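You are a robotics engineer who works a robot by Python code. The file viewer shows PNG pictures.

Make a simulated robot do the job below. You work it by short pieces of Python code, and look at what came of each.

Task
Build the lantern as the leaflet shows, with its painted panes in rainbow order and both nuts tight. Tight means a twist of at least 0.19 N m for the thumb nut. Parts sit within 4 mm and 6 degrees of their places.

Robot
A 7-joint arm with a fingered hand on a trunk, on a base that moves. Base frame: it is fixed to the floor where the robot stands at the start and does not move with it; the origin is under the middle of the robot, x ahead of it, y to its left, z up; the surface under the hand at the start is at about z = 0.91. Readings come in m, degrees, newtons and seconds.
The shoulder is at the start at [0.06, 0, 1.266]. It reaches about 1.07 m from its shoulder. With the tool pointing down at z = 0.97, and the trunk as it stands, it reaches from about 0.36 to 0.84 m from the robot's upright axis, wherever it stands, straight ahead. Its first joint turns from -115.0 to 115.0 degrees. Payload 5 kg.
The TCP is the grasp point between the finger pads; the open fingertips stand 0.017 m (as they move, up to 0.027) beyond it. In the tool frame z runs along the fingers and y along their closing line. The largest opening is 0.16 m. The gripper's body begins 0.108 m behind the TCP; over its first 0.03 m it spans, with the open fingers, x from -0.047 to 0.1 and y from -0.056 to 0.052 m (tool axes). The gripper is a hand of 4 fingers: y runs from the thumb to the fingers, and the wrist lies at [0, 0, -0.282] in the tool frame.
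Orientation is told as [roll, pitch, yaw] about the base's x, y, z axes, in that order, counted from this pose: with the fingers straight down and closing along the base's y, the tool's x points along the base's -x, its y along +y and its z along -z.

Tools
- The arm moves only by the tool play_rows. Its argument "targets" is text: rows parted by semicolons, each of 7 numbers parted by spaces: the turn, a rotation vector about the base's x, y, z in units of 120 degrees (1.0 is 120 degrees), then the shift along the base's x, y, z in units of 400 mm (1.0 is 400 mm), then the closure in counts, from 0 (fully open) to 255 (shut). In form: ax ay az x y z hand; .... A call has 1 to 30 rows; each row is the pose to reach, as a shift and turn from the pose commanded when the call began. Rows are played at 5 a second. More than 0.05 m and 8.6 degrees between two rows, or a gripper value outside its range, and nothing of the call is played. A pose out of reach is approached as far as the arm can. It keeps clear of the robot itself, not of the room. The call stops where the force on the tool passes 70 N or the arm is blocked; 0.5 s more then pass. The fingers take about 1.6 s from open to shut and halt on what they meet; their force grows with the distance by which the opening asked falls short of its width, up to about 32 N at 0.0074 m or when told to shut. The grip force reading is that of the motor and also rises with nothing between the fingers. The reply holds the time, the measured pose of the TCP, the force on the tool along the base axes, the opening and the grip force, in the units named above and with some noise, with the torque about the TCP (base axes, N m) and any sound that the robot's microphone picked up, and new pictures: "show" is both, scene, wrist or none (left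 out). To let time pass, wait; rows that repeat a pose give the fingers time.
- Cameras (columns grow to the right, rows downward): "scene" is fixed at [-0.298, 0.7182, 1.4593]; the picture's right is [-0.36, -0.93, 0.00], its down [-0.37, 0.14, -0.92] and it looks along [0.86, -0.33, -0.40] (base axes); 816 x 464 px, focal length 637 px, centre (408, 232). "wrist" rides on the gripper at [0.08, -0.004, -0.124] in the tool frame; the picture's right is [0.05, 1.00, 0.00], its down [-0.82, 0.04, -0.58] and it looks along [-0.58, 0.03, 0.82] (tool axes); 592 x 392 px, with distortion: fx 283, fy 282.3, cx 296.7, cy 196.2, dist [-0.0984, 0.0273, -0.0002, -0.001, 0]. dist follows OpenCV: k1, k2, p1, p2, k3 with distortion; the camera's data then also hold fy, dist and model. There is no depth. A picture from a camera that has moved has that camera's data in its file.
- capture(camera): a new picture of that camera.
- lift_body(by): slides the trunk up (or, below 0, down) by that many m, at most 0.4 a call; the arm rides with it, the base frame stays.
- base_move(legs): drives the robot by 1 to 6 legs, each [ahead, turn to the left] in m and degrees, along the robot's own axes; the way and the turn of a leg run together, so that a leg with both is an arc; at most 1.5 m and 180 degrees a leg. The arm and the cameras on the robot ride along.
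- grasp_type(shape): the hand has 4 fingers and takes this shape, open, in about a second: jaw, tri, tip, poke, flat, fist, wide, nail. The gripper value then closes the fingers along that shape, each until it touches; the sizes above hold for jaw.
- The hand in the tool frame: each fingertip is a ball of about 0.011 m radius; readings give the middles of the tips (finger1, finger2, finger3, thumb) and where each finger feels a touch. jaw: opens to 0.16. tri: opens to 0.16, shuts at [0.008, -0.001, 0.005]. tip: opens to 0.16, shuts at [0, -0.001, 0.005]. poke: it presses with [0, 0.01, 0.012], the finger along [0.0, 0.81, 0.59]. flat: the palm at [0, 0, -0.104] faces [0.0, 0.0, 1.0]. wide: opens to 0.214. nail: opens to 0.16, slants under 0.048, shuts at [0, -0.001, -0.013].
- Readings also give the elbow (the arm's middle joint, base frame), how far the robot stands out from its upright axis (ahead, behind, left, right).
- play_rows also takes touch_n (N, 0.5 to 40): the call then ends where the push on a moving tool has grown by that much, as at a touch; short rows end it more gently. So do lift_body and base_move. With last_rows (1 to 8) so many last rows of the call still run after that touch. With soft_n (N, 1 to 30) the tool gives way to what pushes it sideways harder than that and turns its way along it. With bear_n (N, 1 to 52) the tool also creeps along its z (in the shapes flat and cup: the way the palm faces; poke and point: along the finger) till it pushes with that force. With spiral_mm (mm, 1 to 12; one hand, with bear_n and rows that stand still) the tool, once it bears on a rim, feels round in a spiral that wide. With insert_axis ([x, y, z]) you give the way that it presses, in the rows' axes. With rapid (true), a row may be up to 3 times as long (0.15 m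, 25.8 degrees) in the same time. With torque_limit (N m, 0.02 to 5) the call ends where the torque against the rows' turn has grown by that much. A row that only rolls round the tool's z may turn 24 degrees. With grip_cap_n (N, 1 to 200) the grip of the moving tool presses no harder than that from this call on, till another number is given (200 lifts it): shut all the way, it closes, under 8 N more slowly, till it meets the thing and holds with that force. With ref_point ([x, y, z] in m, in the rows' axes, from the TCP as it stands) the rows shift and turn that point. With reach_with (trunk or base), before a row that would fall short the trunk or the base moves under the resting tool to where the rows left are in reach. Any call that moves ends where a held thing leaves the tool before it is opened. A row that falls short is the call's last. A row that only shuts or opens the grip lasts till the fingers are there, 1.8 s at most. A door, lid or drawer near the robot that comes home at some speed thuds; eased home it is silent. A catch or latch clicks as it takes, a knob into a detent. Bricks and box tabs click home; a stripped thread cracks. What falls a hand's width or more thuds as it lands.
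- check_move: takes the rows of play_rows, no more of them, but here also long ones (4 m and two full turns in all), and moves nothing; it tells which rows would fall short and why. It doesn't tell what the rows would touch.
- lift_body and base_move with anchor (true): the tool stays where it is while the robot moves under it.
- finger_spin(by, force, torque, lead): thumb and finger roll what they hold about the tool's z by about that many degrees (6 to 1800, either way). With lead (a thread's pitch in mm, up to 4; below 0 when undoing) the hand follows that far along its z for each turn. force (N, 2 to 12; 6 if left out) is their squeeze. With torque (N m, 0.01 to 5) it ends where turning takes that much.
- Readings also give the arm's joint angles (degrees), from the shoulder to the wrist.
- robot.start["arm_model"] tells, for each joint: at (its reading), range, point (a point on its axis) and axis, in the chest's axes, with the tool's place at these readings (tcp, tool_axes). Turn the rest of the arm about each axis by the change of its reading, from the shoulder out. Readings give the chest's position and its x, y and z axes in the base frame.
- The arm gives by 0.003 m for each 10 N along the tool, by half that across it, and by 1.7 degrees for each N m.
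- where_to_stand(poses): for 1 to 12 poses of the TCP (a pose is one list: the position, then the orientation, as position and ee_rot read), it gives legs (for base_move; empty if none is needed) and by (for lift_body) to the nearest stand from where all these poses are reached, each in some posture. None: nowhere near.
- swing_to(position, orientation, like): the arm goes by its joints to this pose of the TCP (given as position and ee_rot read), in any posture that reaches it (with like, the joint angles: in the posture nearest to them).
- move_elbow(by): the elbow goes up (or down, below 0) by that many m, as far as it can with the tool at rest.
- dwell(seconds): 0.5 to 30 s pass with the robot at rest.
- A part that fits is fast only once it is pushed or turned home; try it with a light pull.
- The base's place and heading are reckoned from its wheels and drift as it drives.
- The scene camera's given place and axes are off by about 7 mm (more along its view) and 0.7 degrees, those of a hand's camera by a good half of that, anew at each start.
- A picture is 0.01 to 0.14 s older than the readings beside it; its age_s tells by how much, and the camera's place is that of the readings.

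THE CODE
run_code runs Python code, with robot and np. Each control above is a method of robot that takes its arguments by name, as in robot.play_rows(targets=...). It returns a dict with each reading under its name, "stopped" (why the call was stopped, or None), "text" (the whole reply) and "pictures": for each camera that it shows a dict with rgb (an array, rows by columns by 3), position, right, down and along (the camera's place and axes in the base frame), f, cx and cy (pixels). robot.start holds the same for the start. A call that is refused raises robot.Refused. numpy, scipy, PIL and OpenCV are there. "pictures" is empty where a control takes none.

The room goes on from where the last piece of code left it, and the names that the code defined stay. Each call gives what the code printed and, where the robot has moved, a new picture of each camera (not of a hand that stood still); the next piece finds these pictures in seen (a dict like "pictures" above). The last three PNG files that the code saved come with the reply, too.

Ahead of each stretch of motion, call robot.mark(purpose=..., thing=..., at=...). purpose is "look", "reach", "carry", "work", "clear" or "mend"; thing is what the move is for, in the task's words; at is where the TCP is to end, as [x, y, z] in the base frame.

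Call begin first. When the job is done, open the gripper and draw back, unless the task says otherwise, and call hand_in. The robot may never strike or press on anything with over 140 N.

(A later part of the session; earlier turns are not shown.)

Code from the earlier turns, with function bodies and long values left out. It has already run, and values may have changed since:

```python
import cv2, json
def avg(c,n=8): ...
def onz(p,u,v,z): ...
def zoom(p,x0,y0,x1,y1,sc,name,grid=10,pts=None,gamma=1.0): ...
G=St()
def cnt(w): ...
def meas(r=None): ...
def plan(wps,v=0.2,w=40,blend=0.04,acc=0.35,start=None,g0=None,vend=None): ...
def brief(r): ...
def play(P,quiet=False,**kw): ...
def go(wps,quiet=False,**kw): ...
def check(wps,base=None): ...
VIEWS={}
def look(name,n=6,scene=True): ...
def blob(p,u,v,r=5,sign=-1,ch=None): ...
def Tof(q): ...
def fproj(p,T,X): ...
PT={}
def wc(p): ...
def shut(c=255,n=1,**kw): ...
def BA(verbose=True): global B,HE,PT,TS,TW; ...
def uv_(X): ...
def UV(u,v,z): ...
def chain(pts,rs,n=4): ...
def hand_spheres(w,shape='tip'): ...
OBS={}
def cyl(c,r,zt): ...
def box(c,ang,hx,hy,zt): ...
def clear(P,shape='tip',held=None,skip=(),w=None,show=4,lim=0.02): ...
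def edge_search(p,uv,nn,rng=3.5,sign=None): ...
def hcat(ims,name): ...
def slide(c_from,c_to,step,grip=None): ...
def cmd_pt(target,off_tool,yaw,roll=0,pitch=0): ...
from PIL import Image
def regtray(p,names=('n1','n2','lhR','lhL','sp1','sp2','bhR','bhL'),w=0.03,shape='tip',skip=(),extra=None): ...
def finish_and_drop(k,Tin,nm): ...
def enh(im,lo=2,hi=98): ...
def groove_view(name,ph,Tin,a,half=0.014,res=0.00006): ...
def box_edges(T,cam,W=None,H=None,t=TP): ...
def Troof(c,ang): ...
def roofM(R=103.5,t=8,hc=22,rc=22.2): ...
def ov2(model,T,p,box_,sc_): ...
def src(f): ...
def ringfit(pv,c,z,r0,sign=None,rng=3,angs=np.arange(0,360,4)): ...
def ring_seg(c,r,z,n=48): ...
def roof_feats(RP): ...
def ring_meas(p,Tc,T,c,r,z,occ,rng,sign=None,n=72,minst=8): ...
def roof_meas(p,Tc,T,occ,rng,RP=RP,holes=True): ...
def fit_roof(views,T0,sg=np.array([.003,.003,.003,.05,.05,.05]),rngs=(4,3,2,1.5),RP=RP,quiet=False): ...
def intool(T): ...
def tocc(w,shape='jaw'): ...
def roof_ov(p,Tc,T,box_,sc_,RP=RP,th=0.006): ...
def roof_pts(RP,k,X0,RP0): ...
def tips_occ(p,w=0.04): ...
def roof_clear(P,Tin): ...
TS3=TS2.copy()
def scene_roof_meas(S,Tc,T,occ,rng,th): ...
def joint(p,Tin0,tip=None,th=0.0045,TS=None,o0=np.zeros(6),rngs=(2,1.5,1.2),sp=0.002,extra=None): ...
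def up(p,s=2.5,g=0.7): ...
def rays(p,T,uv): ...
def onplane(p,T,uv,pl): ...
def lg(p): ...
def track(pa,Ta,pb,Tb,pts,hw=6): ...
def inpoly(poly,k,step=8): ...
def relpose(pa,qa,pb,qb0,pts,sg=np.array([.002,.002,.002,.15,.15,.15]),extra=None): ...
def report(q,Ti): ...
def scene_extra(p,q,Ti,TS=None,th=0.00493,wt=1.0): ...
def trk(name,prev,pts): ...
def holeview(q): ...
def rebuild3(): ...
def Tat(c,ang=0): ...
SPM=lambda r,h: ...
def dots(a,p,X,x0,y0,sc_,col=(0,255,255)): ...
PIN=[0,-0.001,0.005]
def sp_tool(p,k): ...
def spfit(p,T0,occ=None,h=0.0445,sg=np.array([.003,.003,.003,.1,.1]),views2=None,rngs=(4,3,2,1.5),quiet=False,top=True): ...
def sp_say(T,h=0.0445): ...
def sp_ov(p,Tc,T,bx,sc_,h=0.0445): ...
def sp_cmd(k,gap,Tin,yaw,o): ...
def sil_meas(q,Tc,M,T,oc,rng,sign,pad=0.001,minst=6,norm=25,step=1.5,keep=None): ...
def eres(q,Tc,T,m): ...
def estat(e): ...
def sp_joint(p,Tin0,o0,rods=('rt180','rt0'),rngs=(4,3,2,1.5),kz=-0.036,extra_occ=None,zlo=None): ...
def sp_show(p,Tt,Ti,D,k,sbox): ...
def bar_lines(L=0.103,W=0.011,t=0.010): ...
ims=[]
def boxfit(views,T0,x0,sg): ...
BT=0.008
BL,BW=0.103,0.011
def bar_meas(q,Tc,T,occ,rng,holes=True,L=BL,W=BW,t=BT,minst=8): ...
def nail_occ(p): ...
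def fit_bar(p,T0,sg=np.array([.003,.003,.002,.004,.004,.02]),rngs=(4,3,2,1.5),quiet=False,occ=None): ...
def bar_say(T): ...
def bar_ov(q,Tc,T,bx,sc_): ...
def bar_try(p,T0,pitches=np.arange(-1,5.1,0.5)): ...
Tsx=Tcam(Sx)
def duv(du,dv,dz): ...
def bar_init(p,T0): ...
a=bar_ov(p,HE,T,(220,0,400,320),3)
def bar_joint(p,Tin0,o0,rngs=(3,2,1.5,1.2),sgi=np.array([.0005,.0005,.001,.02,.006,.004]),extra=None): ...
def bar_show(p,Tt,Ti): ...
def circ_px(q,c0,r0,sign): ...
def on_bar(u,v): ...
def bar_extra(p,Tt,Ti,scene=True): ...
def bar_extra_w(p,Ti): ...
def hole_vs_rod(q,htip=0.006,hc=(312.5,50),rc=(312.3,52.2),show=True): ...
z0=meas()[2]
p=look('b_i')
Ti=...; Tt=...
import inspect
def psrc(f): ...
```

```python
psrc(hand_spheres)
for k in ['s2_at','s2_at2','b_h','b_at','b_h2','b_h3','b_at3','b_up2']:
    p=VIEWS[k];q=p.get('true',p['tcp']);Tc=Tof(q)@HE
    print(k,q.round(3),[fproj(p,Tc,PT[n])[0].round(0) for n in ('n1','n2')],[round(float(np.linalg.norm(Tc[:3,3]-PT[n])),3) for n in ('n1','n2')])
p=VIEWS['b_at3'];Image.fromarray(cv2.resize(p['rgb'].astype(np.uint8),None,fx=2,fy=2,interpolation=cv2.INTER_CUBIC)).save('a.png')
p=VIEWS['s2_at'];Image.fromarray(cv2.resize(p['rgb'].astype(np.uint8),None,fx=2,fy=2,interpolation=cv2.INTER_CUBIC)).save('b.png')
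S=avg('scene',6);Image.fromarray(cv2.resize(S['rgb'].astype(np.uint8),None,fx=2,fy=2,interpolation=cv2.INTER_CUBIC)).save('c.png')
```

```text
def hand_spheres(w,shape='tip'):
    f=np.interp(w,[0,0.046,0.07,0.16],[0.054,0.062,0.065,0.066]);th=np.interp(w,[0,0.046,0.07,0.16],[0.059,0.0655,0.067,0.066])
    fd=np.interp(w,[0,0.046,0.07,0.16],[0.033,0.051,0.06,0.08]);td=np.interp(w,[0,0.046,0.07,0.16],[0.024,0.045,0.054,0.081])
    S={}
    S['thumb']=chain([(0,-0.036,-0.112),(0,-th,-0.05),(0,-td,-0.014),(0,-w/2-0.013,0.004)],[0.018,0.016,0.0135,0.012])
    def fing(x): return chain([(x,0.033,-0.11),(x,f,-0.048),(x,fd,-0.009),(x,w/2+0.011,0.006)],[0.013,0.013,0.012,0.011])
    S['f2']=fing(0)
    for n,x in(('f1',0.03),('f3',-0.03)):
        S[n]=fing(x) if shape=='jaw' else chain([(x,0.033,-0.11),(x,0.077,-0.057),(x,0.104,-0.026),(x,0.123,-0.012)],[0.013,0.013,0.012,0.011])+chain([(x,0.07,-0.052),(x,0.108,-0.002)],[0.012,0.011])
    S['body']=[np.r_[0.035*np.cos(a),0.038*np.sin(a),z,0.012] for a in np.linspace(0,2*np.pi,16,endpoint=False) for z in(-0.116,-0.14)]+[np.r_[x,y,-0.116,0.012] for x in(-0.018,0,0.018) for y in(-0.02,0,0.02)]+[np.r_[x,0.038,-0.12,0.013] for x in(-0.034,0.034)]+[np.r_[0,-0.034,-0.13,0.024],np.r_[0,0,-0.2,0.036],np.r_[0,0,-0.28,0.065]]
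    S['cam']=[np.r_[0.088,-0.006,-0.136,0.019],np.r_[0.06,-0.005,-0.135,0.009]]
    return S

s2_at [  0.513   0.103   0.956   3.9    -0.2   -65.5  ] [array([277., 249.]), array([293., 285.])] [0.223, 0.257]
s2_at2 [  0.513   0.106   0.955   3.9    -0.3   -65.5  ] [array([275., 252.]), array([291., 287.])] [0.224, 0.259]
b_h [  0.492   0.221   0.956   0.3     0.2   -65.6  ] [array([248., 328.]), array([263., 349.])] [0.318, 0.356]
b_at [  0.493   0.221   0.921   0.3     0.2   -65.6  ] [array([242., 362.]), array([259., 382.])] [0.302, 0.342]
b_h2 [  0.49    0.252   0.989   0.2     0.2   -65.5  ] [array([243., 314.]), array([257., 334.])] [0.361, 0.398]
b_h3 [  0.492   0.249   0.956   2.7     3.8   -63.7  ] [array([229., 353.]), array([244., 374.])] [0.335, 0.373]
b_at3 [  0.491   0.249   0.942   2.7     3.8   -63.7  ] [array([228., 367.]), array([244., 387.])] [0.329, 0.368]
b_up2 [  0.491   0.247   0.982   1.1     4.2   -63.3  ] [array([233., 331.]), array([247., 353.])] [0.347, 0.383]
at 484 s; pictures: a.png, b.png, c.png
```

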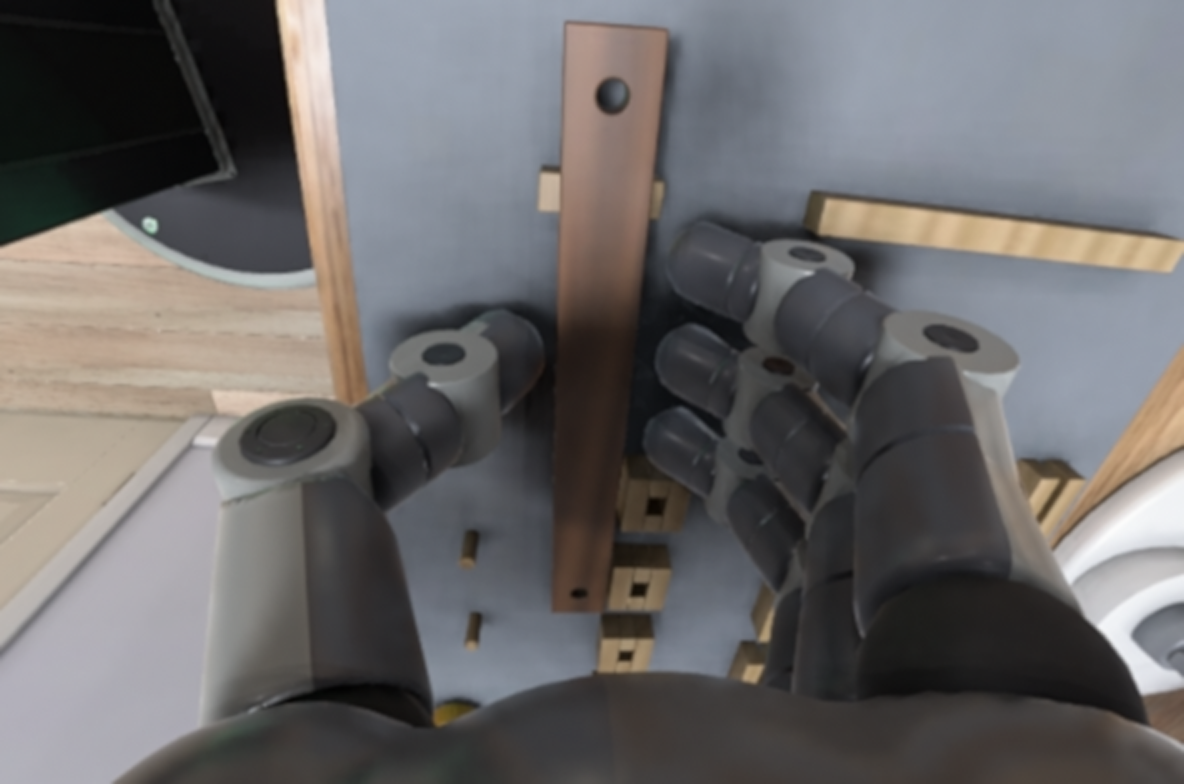

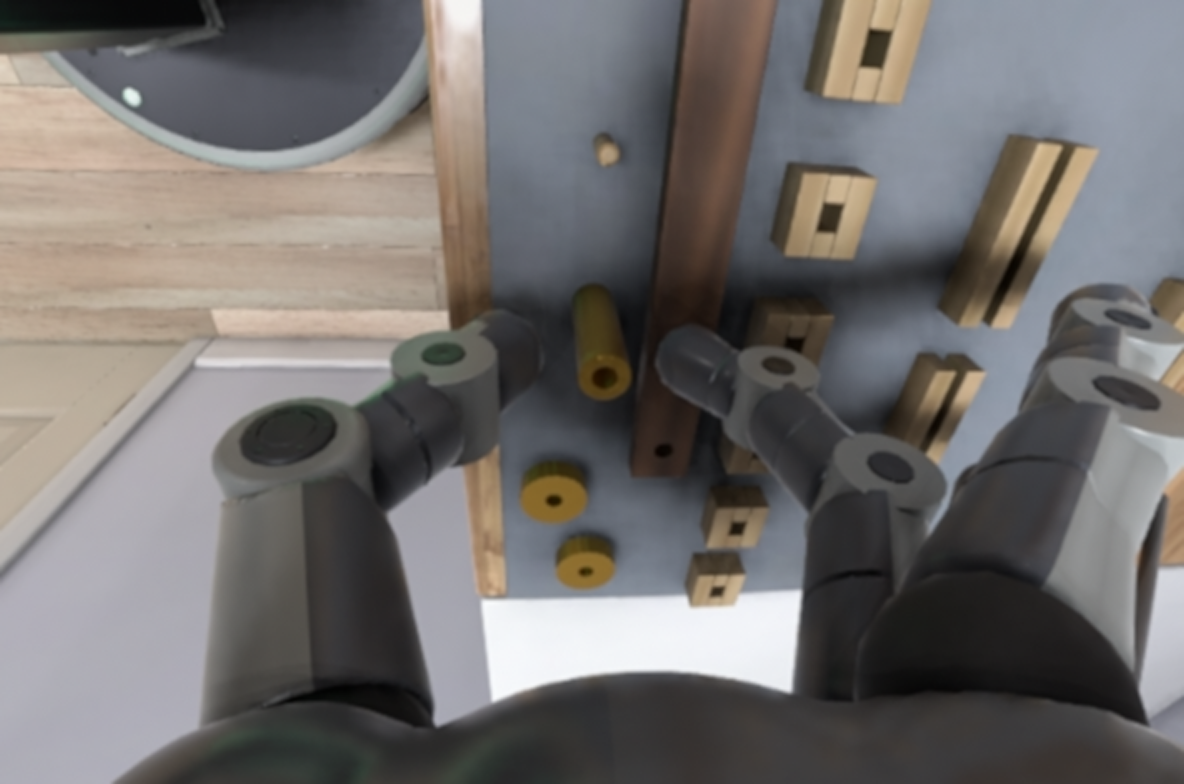

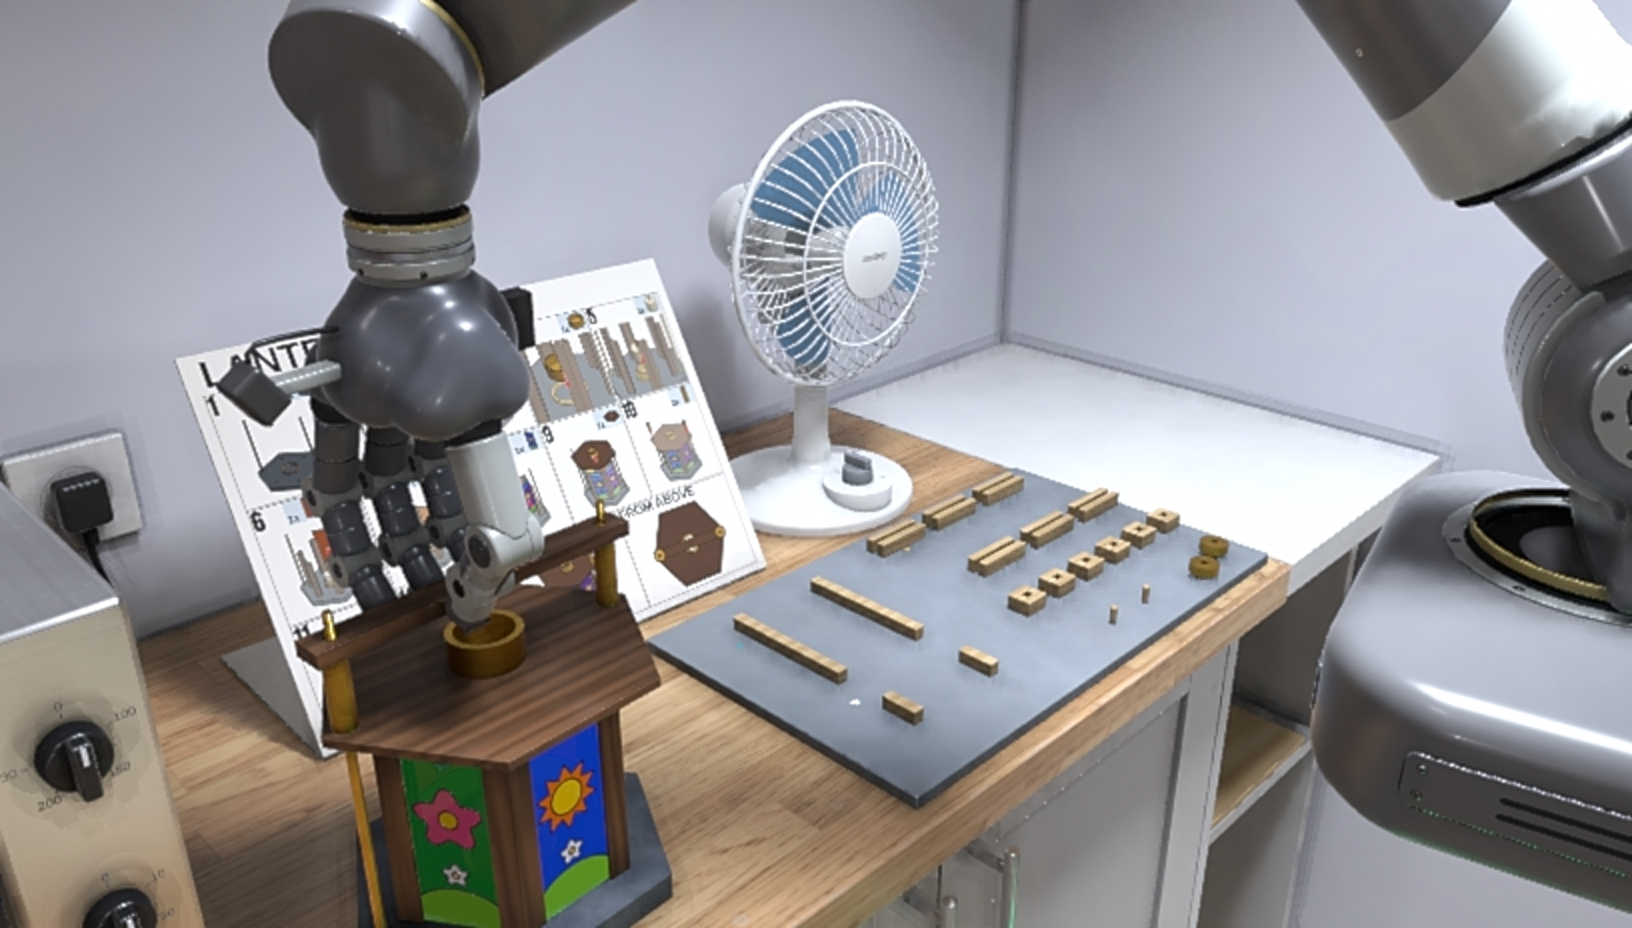

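```python
for Q,kw,r in G.log:
    if r.get('shape')=='nail' or 'shape: nail' in r['text']:
        print(kw,Q[-1].round(4),'\n  ',r['position'],r['force'],r['grip_width'],r['finger_force'],'\n  ',r['fingertips'],'\n  ',r['touch'],r['stopped'])
print(BT,BL,BW)
ims=[cv2.resize(VIEWS[k]['rgb'].astype(np.uint8),None,fx=1.5,fy=1.5,interpolation=cv2.INTER_CUBIC) for k in('b_at','b_g')]
hcat(ims,'a.png')
ims=[]
for k in('b_at','b_g'):
    S=VIEWS[k]['S'];uv=fproj(S,Tsx,VIEWS[k]['tcp'][:3])[0].astype(int)
    ims.append(cv2.resize(S['rgb'][uv[1]-70:uv[1]+30,uv[0]-80:uv[0]+60].astype(np.uint8),None,fx=6,fy=6,interpolation=cv2.INTER_CUBIC))
hcat(ims,'b.png')
p=VIEWS['s2_at'];a=p['rgb'][220:305,245:325].astype(np.uint8)
Image.fromarray(cv2.resize((255*(a/255.)**0.7).astype(np.uint8),None,fx=10,fy=10,interpolation=cv2.INTER_CUBIC)).save('c.png')
```

```text
Traceback (most recent call last):
  File "code272", line 3, in <module>
    print(kw,Q[-1].round(4),'\n  ',r['position'],r['force'],r['grip_width'],r['finger_force'],'\n  ',r['fingertips'],'\n  ',r['touch'],r['stopped'])
                                                                                                                            ~^^^^^^^^^
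KeyError: 'touch'
at 484 s; pictures: none, as the robot has not moved
```

```python
for Q,kw,r in G.log:
    if r.get('shape')=='nail' or 'shape: nail' in r['text']:
        print(kw,Q[-1].round(4),'\n  ',r['position'],r['force'],r['grip_width'],r['finger_force'],'\n  ',r['fingertips'],'\n  ',r.get('touch'),r['stopped'])
print(BT,BL,BW)
ims=[cv2.resize(VIEWS[k]['rgb'].astype(np.uint8),None,fx=1.5,fy=1.5,interpolation=cv2.INTER_CUBIC) for k in('b_at','b_g')]
hcat(ims,'a.png')
ims=[]
for k in('b_at','b_g'):
    S=VIEWS[k]['S'];uv=fproj(S,Tsx,VIEWS[k]['tcp'][:3])[0].astype(int)
    ims.append(cv2.resize(S['rgb'][uv[1]-70:uv[1]+30,uv[0]-80:uv[0]+60].astype(np.uint8),None,fx=6,fy=6,interpolation=cv2.INTER_CUBIC))
hcat(ims,'b.png')
p=VIEWS['s2_at'];a=p['rgb'][220:305,245:325].astype(np.uint8)
Image.fromarray(cv2.resize((255*(a/255.)**0.7).astype(np.uint8),None,fx=10,fy=10,interpolation=cv2.INTER_CUBIC)).save('c.png')
```

```text
{} [ 4.927000e-01  2.199000e-01  9.580000e-01  1.000000e-01 -1.000000e-01
 -6.550290e+01  2.008125e+02] 
   [0.4924, 0.2207, 0.9557] [-0.4, -0.5, -0.4] 0.0342 0.0 
   [[0.0301, 0.1219, -0.0122], [-0.0006, 0.0271, -0.0119], [-0.0306, 0.1223, -0.0116], [0.0002, -0.0298, -0.014]] 
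   None None
{} [ 4.930000e-01  2.193000e-01  9.290000e-01  1.000000e-01 -1.000000e-01
 -6.550290e+01  2.024062e+02] 
   [0.494, 0.2201, 0.9288] [-0.8, -0.1, 0.1] 0.0346 0.1 
   [[0.0301, 0.1219, -0.0122], [0.0005, 0.0276, -0.0122], [-0.0293, 0.1252, -0.0146], [0.0002, -0.0298, -0.014]] 
   None None
{'touch_n': 3.5} [ 4.930000e-01  2.193000e-01  9.210000e-01  1.000000e-01 -1.000000e-01
 -6.550290e+01  2.024062e+02] 
   [0.4934, 0.2211, 0.9209] [-0.1, -0.3, -0.2] 0.0346 0.0 
   [[0.0301, 0.1219, -0.0122], [0.0005, 0.0276, -0.0122], [-0.0293, 0.1252, -0.0146], [0.0002, -0.0298, -0.014]] 
   None None
{'bear_n': 3.5} [ 4.930000e-01  2.193000e-01  9.210000e-01  1.000000e-01 -1.000000e-01
 -6.550290e+01  2.024062e+02] 
   [0.4923, 0.2214, 0.9189] [-0.6, -0.2, 4.5] 0.0346 0.1 
   [[0.0301, 0.1219, -0.0122], [0.0003, 0.0273, -0.0123], [-0.0293, 0.1252, -0.0146], [0.0002, -0.0298, -0.014]] 
   [None, [-0.002, 0.0217, -0.0015], None, [0.0003, -0.0303, -0.0021]] None
{'bear_n': 3, 'grip_cap_n': 5} [ 4.923e-01  2.214e-01  9.189e-01  4.000e-01  2.000e-01 -6.560e+01
  2.550e+02] 
   [0.4918, 0.2212, 0.9188] [0.1, 0.5, 3.5] 0.021 1.4 
   [[0.0305, 0.1211, -0.0131], [0.0005, 0.019, -0.0119], [-0.0293, 0.1252, -0.0146], [0.0005, -0.0237, -0.0134]] 
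   [None, [-0.0009, 0.0113, -0.0087], None, [0.0, -0.0213, -0.0039]] None
{'grip_cap_n': 10} [ 4.918e-01  2.212e-01  9.308e-01  3.000e-01  2.000e-01 -6.560e+01
  2.550e+02] 
   [0.4916, 0.2207, 0.9326] [1.2, -0.7, 0.8] 0.0141 10.1 
   [[0.0304, 0.1026, 0.0008], [0.0003, 0.0156, -0.0121], [-0.0297, 0.1, 0.0026], [0.0, -0.0224, -0.0135]] 
   [None, [0.0026, 0.008, -0.0042], [-0.0306, 0.0997, 0.0113], [0.0, -0.0142, -0.0028]] None
{} [ 4.652e-01  3.030e-01  9.383e-01  3.000e-01  2.000e-01 -6.560e+01
  2.550e+02] 
   [0.4666, 0.3014, 0.9384] [-0.3, -0.9, 2.7] 0.0133 9.9 
   [[0.0295, 0.0971, 0.0036], [0.0, 0.0157, -0.0109], [-0.0294, 0.096, 0.0047], [0.0004, -0.0221, -0.0135]] 
   [None, [0.0012, 0.0091, -0.0048], None, [0.0017, -0.0137, -0.0043]] None
{} [  0.4652   0.303    0.9398   0.3      0.2    -65.6    197.625 ] 
   [0.4657, 0.3017, 0.9407] [0.3, -0.5, 0.6] 0.0346 0.1 
   [[0.0303, 0.1237, -0.0137], [-0.0002, 0.0279, -0.0115], [-0.03, 0.1243, -0.0136], [-0.0005, -0.0315, -0.0139]] 
   None None
{} [  0.4896   0.2515   0.9883   0.3      0.2    -65.6    159.375 ] 
   [0.4902, 0.2516, 0.9895] [0.6, 0.0, -0.7] 0.0585 0.1 
   [[0.0306, 0.1253, -0.015], [-0.0006, 0.0419, -0.0015], [-0.0298, 0.1254, -0.0153], [0.0005, -0.0425, -0.006]] 
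   None None
0.008 0.103 0.011
at 484 s; pictures: a.png, b.png, c.png
```

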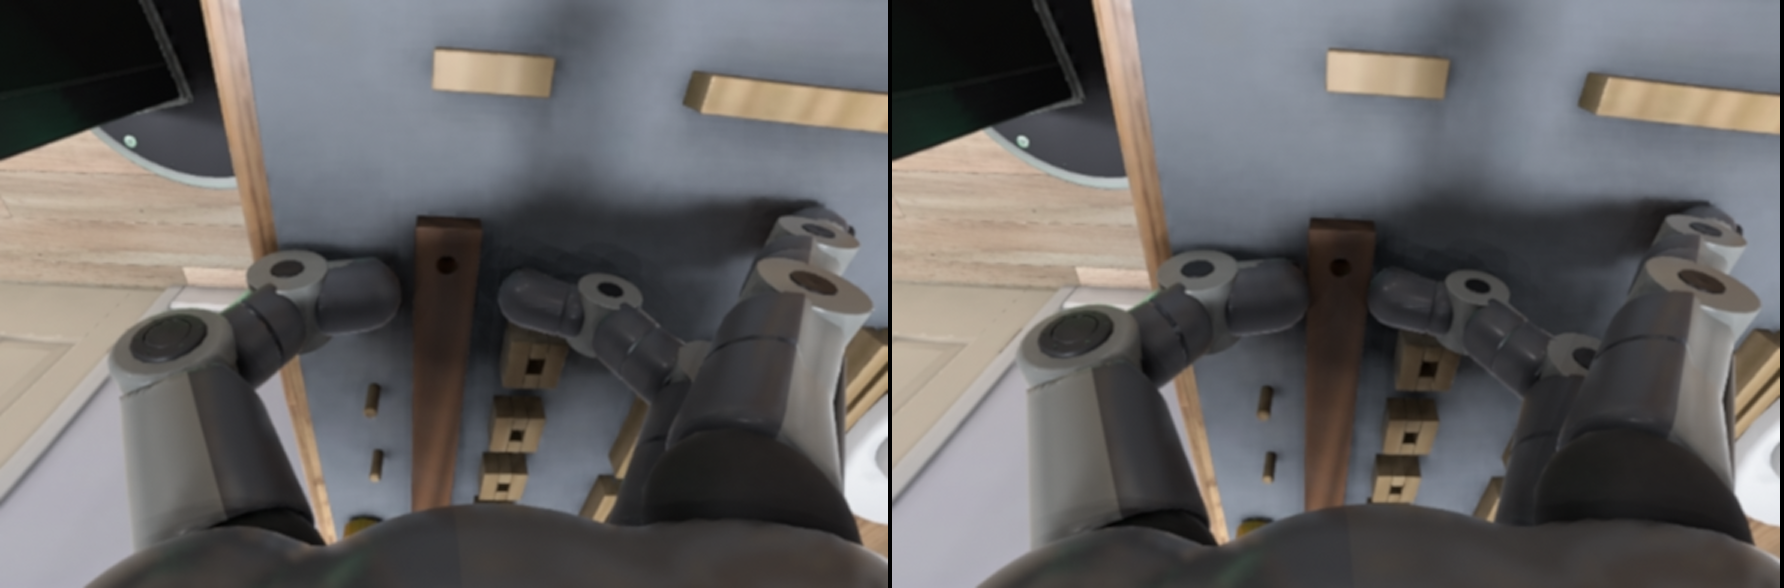

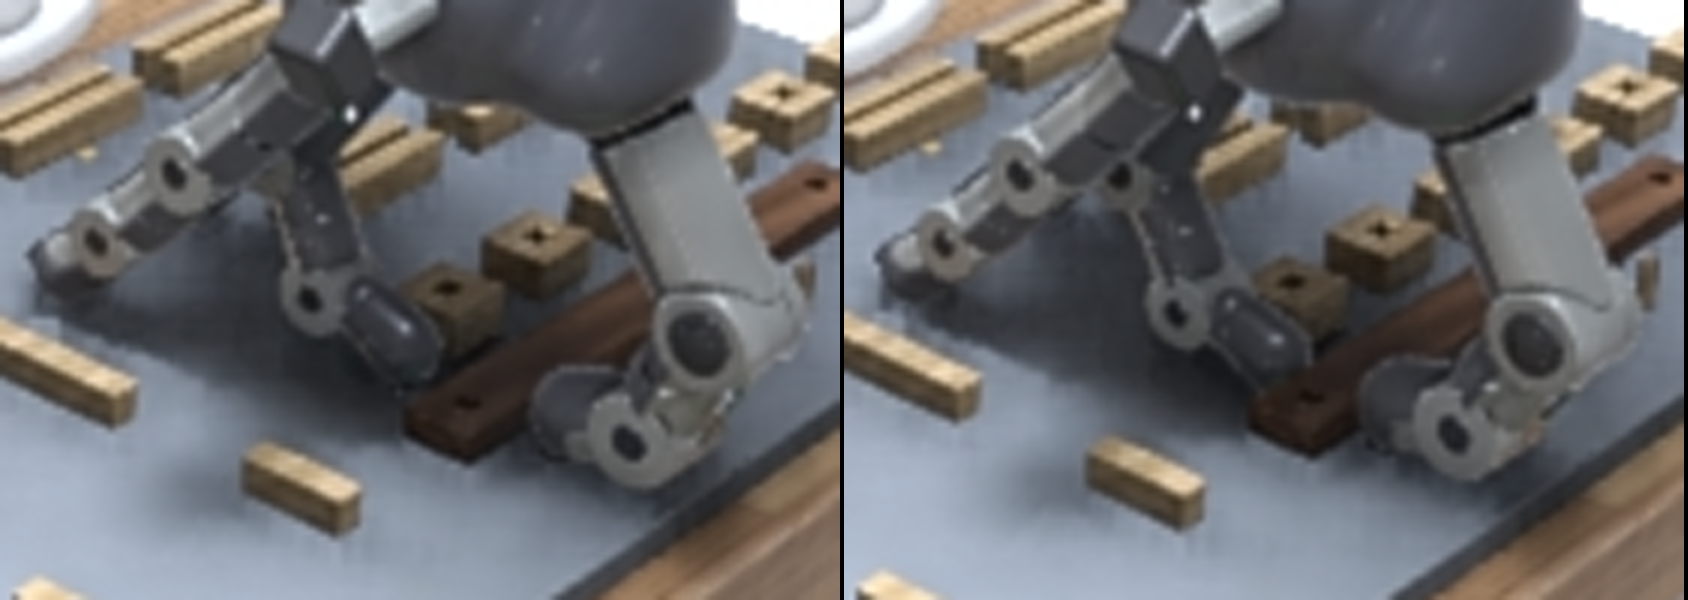

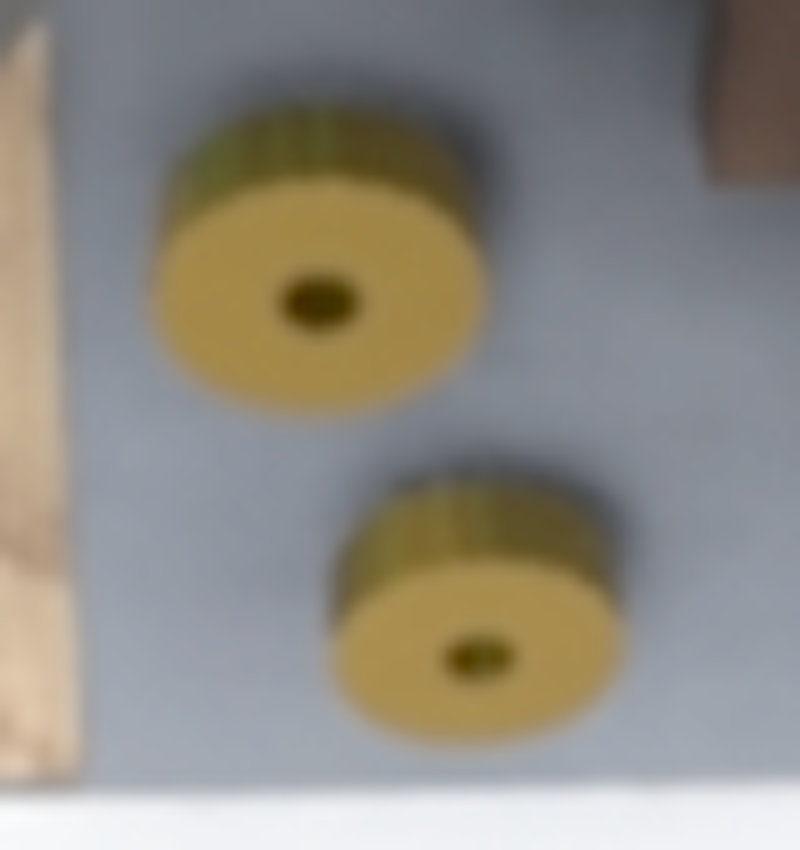

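```python
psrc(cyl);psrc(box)
_hs0=hand_spheres if not hasattr(hand_spheres,'nail') else _hs0
def hand_spheres(w,shape='tip'):
    if shape!='nail' or w>0.05: return _hs0(w,'tip' if shape=='nail' else shape)
    S=_hs0(w,'tip')
    t=np.array([0,-w/2-0.012,-0.014]);f=np.array([0,w/2+0.010,-0.012])
    S['thumb']=chain([tuple(t),tuple(t+[0,-0.027,-0.002]),(0,-0.070,-0.05),(0,-0.036,-0.11)],[0.0115,0.014,0.017,0.018])
    S['f2']=chain([tuple(f),tuple(f+[0,0.028,-0.005]),(0,0.075,-0.055),(0,0.035,-0.11)],[0.0105,0.013,0.014,0.014])
    for n,x in(('f1',0.03),('f3',-0.03)): S[n]=chain([(x,0.033,-0.11),(x,0.077,-0.057),(x,0.104,-0.026),(x,0.123,-0.012)],[0.013,0.013,0.012,0.011])
    return S
hand_spheres.nail=True
print(uv_(PT['n1']),uv_(PT['n2']),PIN)
```

```text
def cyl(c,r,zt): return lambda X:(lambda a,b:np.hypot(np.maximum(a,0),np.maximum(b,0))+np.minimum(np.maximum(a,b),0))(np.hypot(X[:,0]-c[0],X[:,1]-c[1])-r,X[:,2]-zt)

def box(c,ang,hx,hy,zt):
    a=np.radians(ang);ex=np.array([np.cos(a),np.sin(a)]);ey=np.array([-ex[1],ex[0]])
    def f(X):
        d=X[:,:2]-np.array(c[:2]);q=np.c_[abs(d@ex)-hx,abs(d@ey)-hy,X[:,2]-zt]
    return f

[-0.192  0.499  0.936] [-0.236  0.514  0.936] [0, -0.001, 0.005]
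at 484 s; pictures: none, as the robot has not moved
```

```python
OBS['n1']=cyl(PT['n1'],0.013,0.933);OBS['n2']=cyl(PT['n2'],0.013,0.933)
OBS['pin1']=cyl(UV(-0.113,0.511,0),0.003,0.94);OBS['pin2']=cyl(UV(-0.063,0.511,0),0.003,0.94)
OBS['bar']=box((PT['rt0'][:2]+PT['rt180'][:2])/2,-62.47,0.103,0.011,1.1233)
for y in(-155,-165,-175,-180,-185,-190,-195,-205):
    print(y,end=' ');clear([np.r_[PT['n2'][:2],0.919,0,0,y,cnt(0.036)]],'nail',skip=('n2','counter'),lim=0.03)
for y in(-66,-155,-165,-175,-185,-195):
    print('n1',y,end=' ');clear([np.r_[PT['n1'][:2],0.919,0,0,y,cnt(0.036)]],'nail',skip=('n1','n2','counter'),lim=0.03)
YN=-184
c0=G.cmd.copy()
hov=np.r_[PT['n2'][:2],0.955,0,0,YN]
wps=[np.r_[c0[:2],1.20,1.5,0,c0[5],0],np.r_[UV(0.10,0.545,1.16),0,0,-125,cnt(0.09)],np.r_[hov[:2],1.02,0,0,YN,cnt(0.036)],np.r_[hov,cnt(0.036)]]
P=plan(wps,v=0.24,w=41,blend=[0.035,0.15,0.05],g0=0)
clear(P,'nail',skip=('bar',),lim=0.05);clear(P[2:],'nail',lim=0.05,show=6);print(len(P))
check(P[:30])
```

```text
-155 clear(1 rows): ['thumb-n1 -11.2@0']
-165 clear(1 rows): ['thumb-n1 -4.0@0', 'thumb-blk3 27.2@0']
-175 clear(1 rows): ['thumb-n1 3.4@0', 'thumb-blk3 17.2@0', 'thumb-blk4 22.1@0']
-180 clear(1 rows): ['thumb-n1 6.6@0', 'thumb-blk3 12.4@0', 'thumb-blk4 17.1@0']
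-185 clear(1 rows): ['thumb-blk3 8.2@0', 'thumb-n1 9.8@0', 'thumb-blk4 12.0@0']
-190 clear(1 rows): ['thumb-blk3 4.7@0', 'thumb-blk4 6.9@0', 'thumb-n1 12.8@0']
-195 clear(1 rows): ['thumb-blk4 1.9@0', 'thumb-blk3 2.7@0', 'thumb-n1 15.4@0']
-205 clear(1 rows): ['thumb-blk4 -6.7@0', 'thumb-blk3 4.2@0', 'thumb-n1 20.5@0', 'thumb-blk5 26.7@0']
n1 -66 clear(1 rows): ['f2-blk4 -2.2@0', 'f1-hold1 0.8@0', 'f3-hold2 1.2@0', 'f2-blk3 2.0@0']
n1 -155 clear(1 rows): ['thumb-pin1 5.0@0']
n1 -165 clear(1 rows): ['thumb-pin1 2.0@0']
n1 -175 clear(1 rows): ['thumb-pin1 5.8@0']
n1 -185 clear(1 rows): ['thumb-pin1 14.0@0', 'thumb-blk2 22.1@0', 'thumb-blk3 25.1@0']
n1 -195 clear(1 rows): ['thumb-blk2 14.8@0', 'thumb-blk3 15.0@0', 'thumb-pin1 23.8@0']
clear(22 rows): ['f2-n2 26.7@21', 'thumb-blk3 27.5@21', 'thumb-n2 28.3@21', 'thumb-blk4 28.7@21']
clear(20 rows): ['f2-n2 26.7@19', 'thumb-blk3 27.5@19', 'thumb-n2 28.3@19', 'thumb-blk4 28.7@19', 'thumb-n1 30.1@19', 'f1-counter 35.4@19']
22
every row is in reach
fingertips at the last pose, as now bent (base frame): [[0.594, -0.027, 0.949], [0.564, -0.024, 0.949], [0.534, -0.022, 0.948], [0.567, 0.016, 0.953]]
at 484 s; pictures: scene, wrist
```

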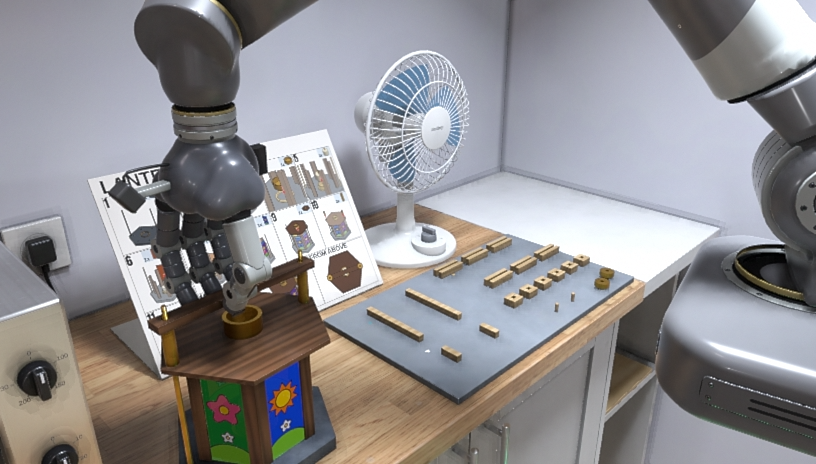

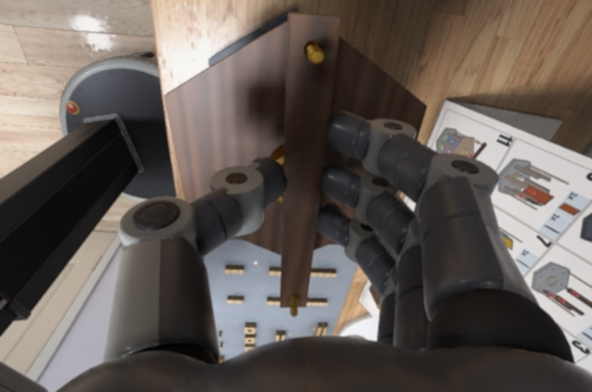

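```python
robot.mark(purpose='clear',thing='handle bar',at=[float(c0[0]),float(c0[1]),1.20])
r=robot.grasp_type(shape='nail');G.last=r;G.grip=0;G.cmd=meas();brief(r);print(r['fingertips'],r.get('touch'))
p=look('b_rel')
S=p['S'];a=S['rgb'][230:400,130:350].astype(np.uint8);Image.fromarray(cv2.resize(a,None,fx=5,fy=5,interpolation=cv2.INTER_CUBIC)).save('a.png')
```

```text
time 485.2 | position [0.3653, 0.6802, 1.1233] | ee_rot [3.0, -0.5, -62.6] | force [0.7, -0.1, 0.3] | torque [0.0, 0.0, 0.03] | grip_width 0.1597 | finger_force 0.1 | stop None
    fingertips: [[0.03, 0.1209, -0.0118], [-0.0005, 0.0879, 0.0068], [-0.0298, 0.1192, -0.0095], [-0.0001, -0.0851, 0.0074]]
    joint angles: [-10.9, 34.2, 27.0, 89.1, -39.2, 69.8, 33.4]
[[0.03, 0.1209, -0.0118], [-0.0005, 0.0879, 0.0068], [-0.0298, 0.1192, -0.0095], [-0.0001, -0.0851, 0.0074]] None
at 485 s; pictures: scene, wrist, a.png
```

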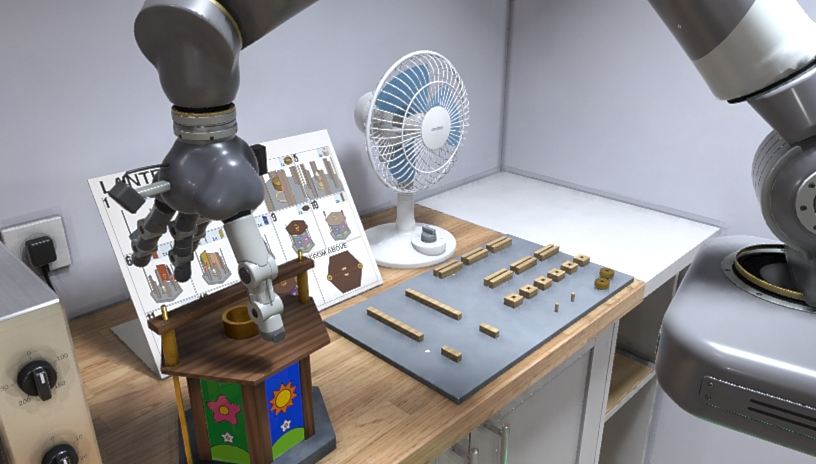

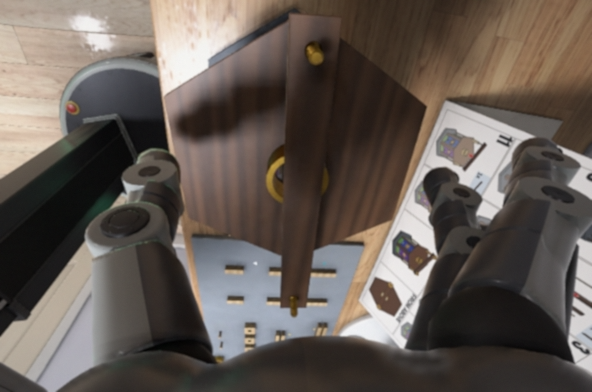

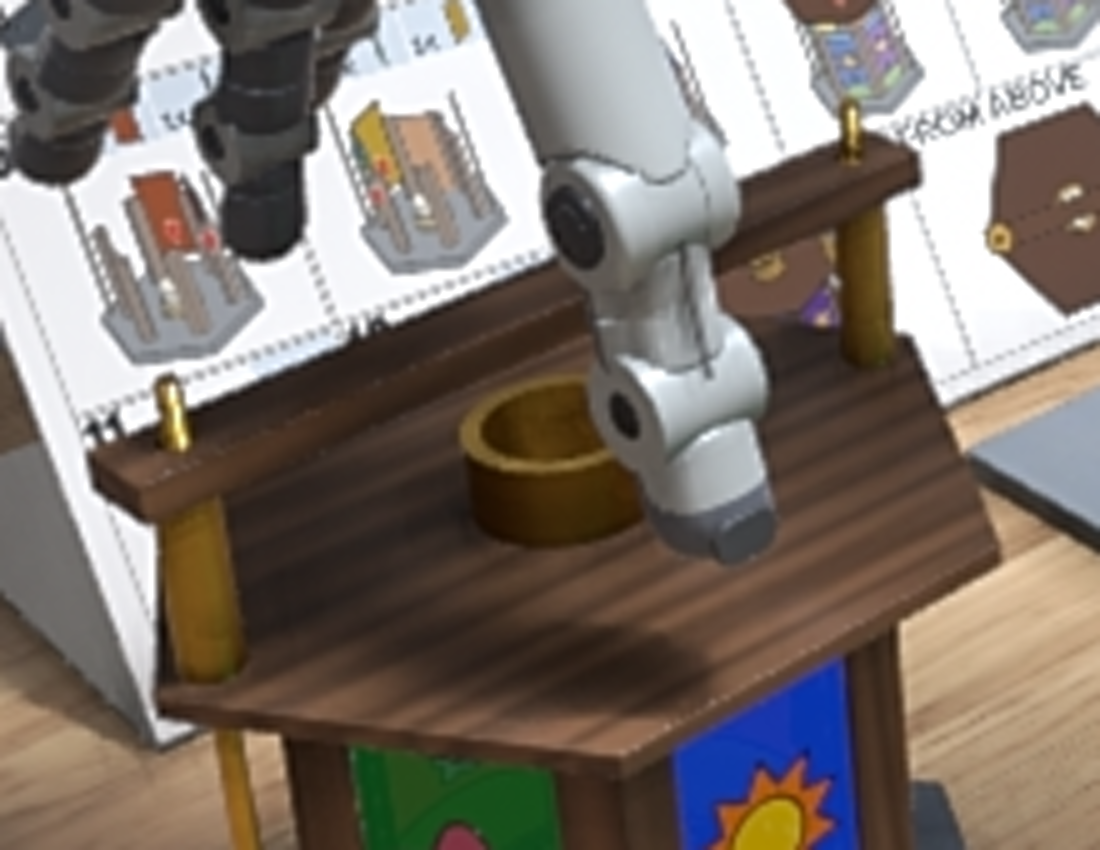

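```python
P=plan(wps,v=0.24,w=41,blend=[0.035,0.15,0.05],g0=0)
robot.mark(purpose='reach',thing='thumb nut',at=[float(PT['n2'][0]),float(PT['n2'][1]),0.919])
r=play(P)
p=look('n2_h')
Image.fromarray(cv2.resize(p['rgb'].astype(np.uint8),None,fx=2,fy=2,interpolation=cv2.INTER_CUBIC)).save('a.png')
S=p['S'];a=S['rgb'][200:320,540:680].astype(np.uint8);Image.fromarray(cv2.resize(a,None,fx=7,fy=7,interpolation=cv2.INTER_CUBIC)).save('b.png')
```

```text
time 490.1 | position [0.5669, -0.0042, 0.9558] | ee_rot [-0.6, 0.3, 176.1] | force [0.6, -0.3, 0.1] | torque [0.01, 0.0, 0.01] | grip_width 0.0362 | finger_force 0.0 | stop None
    fingertips: [[0.0304, 0.1241, -0.0151], [0.0003, 0.0282, -0.011], [-0.0299, 0.1223, -0.0129], [-0.0002, -0.0308, -0.0141]]
    joint angles: [45.4, 34.1, -9.2, 117.7, 3.1, 33.5, 58.4]
    joints allow a turn about the tool's z of: [200.0, -280.0]
    meas-cmd [ 1.55 -0.46  0.8  -0.6   0.3   0.1 ]
at 490 s; pictures: scene, wrist, a.png, b.png
```

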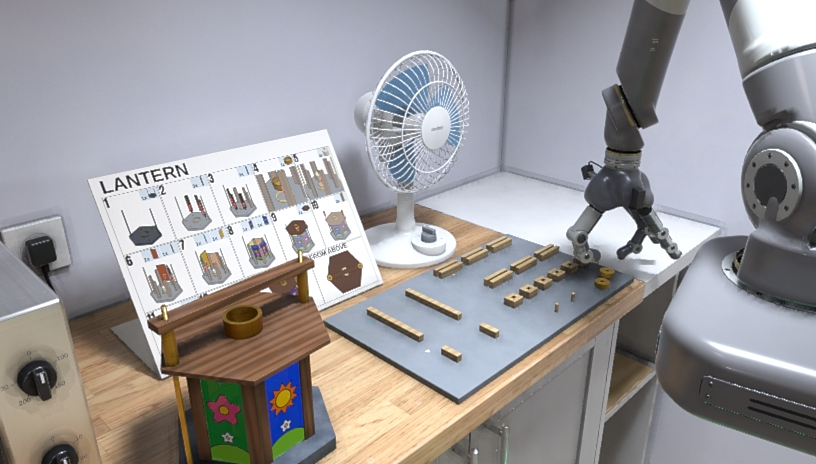

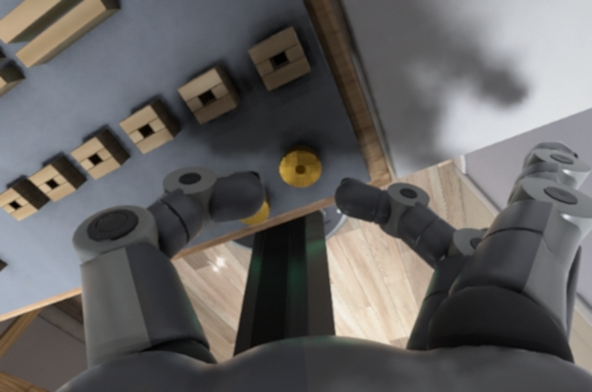

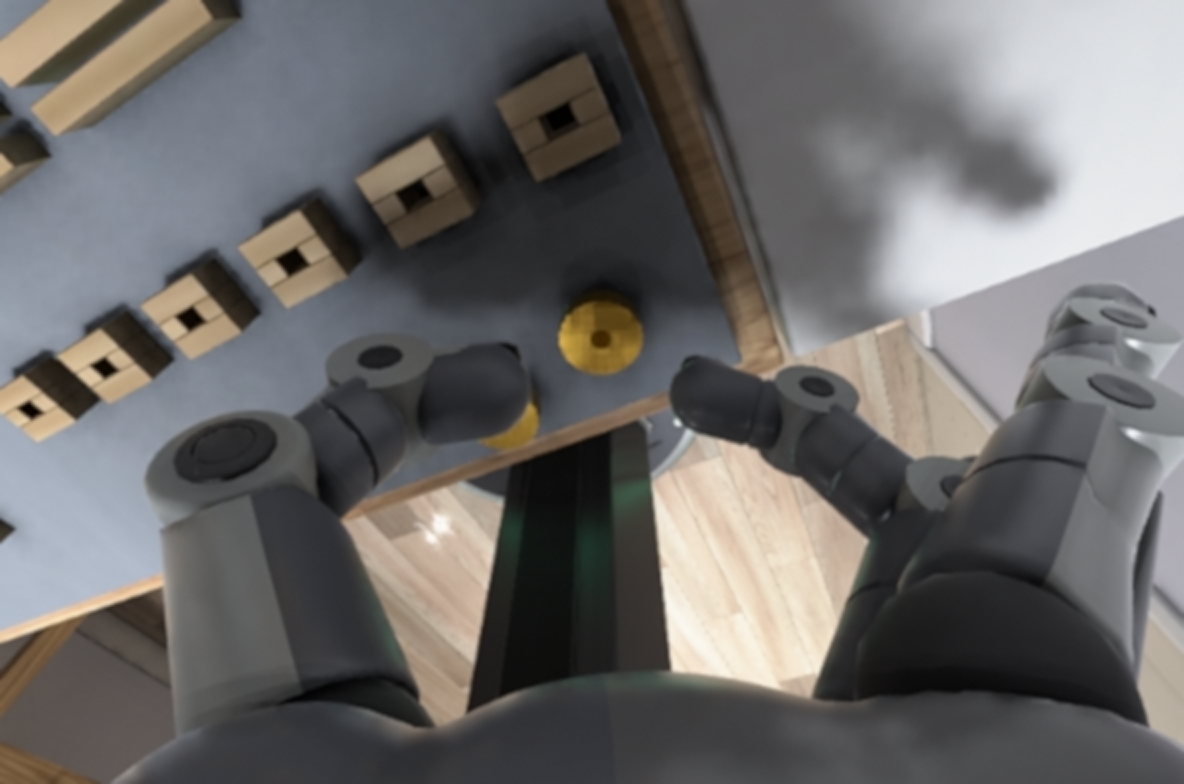

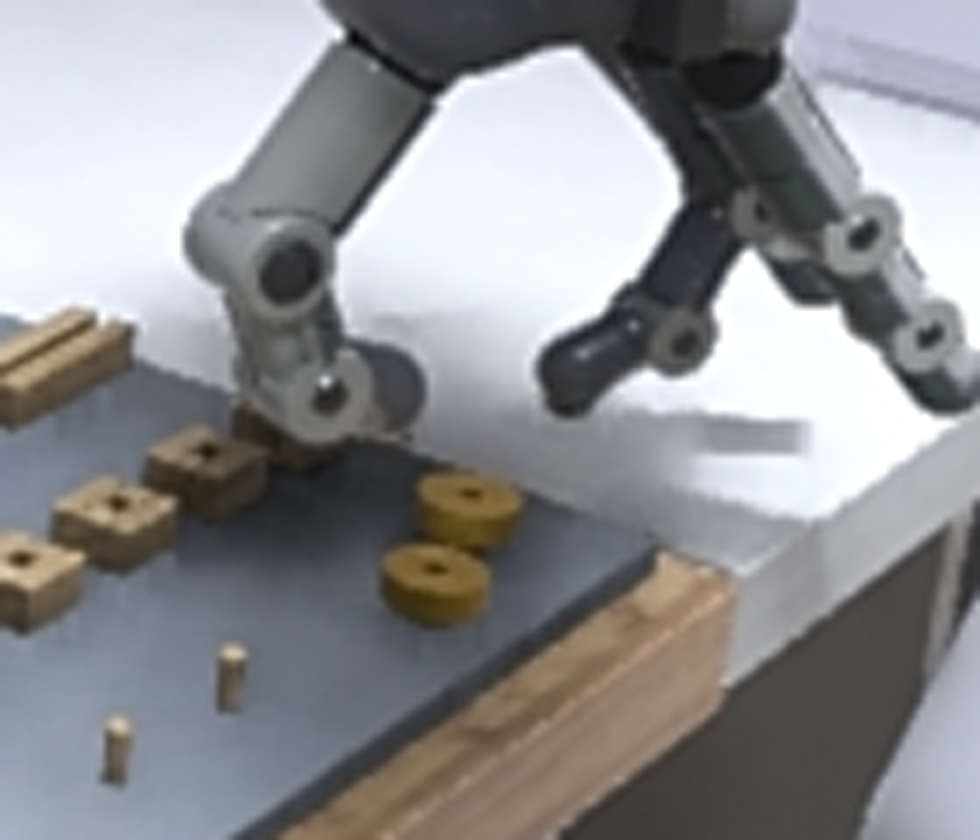

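```python
p=VIEWS['n2_h'];pv=wc(p);Tt=Tof(p['tcp'])
a=p['rgb'][135:200,270:335].astype(np.uint8);Image.fromarray(cv2.resize((255*(a/255.)**0.7).astype(np.uint8),None,fx=14,fy=14,interpolation=cv2.INTER_CUBIC)).save('a.png')
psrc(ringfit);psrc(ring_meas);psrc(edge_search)
uv=blob(p,300.5,169.5,4);print(uv)
for z in(0.9307,0.9327,0.9356):
    X=onz(pv,uv[0],uv[1],z);print(z,X,((np.linalg.inv(Tt)@np.r_[X,1])[:3]*1e3).round(2),((X-PT['n2'])*1e3).round(2))
```

```text
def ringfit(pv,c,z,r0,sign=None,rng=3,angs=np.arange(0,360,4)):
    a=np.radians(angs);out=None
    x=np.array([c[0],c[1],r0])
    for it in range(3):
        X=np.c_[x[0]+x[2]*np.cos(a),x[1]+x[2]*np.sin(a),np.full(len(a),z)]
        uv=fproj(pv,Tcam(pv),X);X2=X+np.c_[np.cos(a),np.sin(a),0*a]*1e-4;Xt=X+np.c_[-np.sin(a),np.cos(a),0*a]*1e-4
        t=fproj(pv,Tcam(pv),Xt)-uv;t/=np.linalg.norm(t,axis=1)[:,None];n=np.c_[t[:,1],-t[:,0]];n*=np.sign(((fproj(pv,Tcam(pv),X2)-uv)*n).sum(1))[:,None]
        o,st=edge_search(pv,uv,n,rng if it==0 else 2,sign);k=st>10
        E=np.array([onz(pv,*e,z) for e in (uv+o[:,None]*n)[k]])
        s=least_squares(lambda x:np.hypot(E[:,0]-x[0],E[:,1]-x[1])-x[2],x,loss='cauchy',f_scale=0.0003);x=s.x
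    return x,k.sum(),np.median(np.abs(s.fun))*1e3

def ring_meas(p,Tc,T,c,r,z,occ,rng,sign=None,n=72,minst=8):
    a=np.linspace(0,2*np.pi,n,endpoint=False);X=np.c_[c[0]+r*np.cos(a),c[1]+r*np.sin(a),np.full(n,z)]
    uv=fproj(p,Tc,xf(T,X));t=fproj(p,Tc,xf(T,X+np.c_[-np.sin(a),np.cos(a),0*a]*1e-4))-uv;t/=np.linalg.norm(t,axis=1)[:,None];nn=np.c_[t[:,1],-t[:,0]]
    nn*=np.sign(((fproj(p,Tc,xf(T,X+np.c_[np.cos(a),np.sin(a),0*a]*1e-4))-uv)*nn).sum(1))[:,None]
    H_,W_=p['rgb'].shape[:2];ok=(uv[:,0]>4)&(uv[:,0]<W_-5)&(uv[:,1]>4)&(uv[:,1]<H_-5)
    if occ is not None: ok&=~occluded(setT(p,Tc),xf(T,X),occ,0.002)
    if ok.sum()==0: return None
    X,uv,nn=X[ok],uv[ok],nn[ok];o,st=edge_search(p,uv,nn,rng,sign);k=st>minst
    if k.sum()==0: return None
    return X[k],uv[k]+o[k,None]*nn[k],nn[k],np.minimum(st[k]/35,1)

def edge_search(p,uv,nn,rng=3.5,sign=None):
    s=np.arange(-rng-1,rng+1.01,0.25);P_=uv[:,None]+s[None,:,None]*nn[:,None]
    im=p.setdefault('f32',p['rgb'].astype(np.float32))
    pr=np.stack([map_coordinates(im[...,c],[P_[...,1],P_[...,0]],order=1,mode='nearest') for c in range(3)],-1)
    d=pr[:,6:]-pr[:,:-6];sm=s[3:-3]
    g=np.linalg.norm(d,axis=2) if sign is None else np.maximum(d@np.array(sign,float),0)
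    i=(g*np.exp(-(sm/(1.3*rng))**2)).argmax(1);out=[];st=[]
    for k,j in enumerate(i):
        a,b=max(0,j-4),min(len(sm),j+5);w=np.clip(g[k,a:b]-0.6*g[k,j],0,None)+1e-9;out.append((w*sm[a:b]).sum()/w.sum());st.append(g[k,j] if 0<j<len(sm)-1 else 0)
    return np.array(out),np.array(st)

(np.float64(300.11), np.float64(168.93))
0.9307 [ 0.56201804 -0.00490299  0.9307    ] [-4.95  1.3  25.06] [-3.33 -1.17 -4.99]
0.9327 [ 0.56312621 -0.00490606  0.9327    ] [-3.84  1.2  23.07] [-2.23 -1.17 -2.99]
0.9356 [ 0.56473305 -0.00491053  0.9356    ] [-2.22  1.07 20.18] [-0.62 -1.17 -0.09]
at 490 s; pictures: a.png
```

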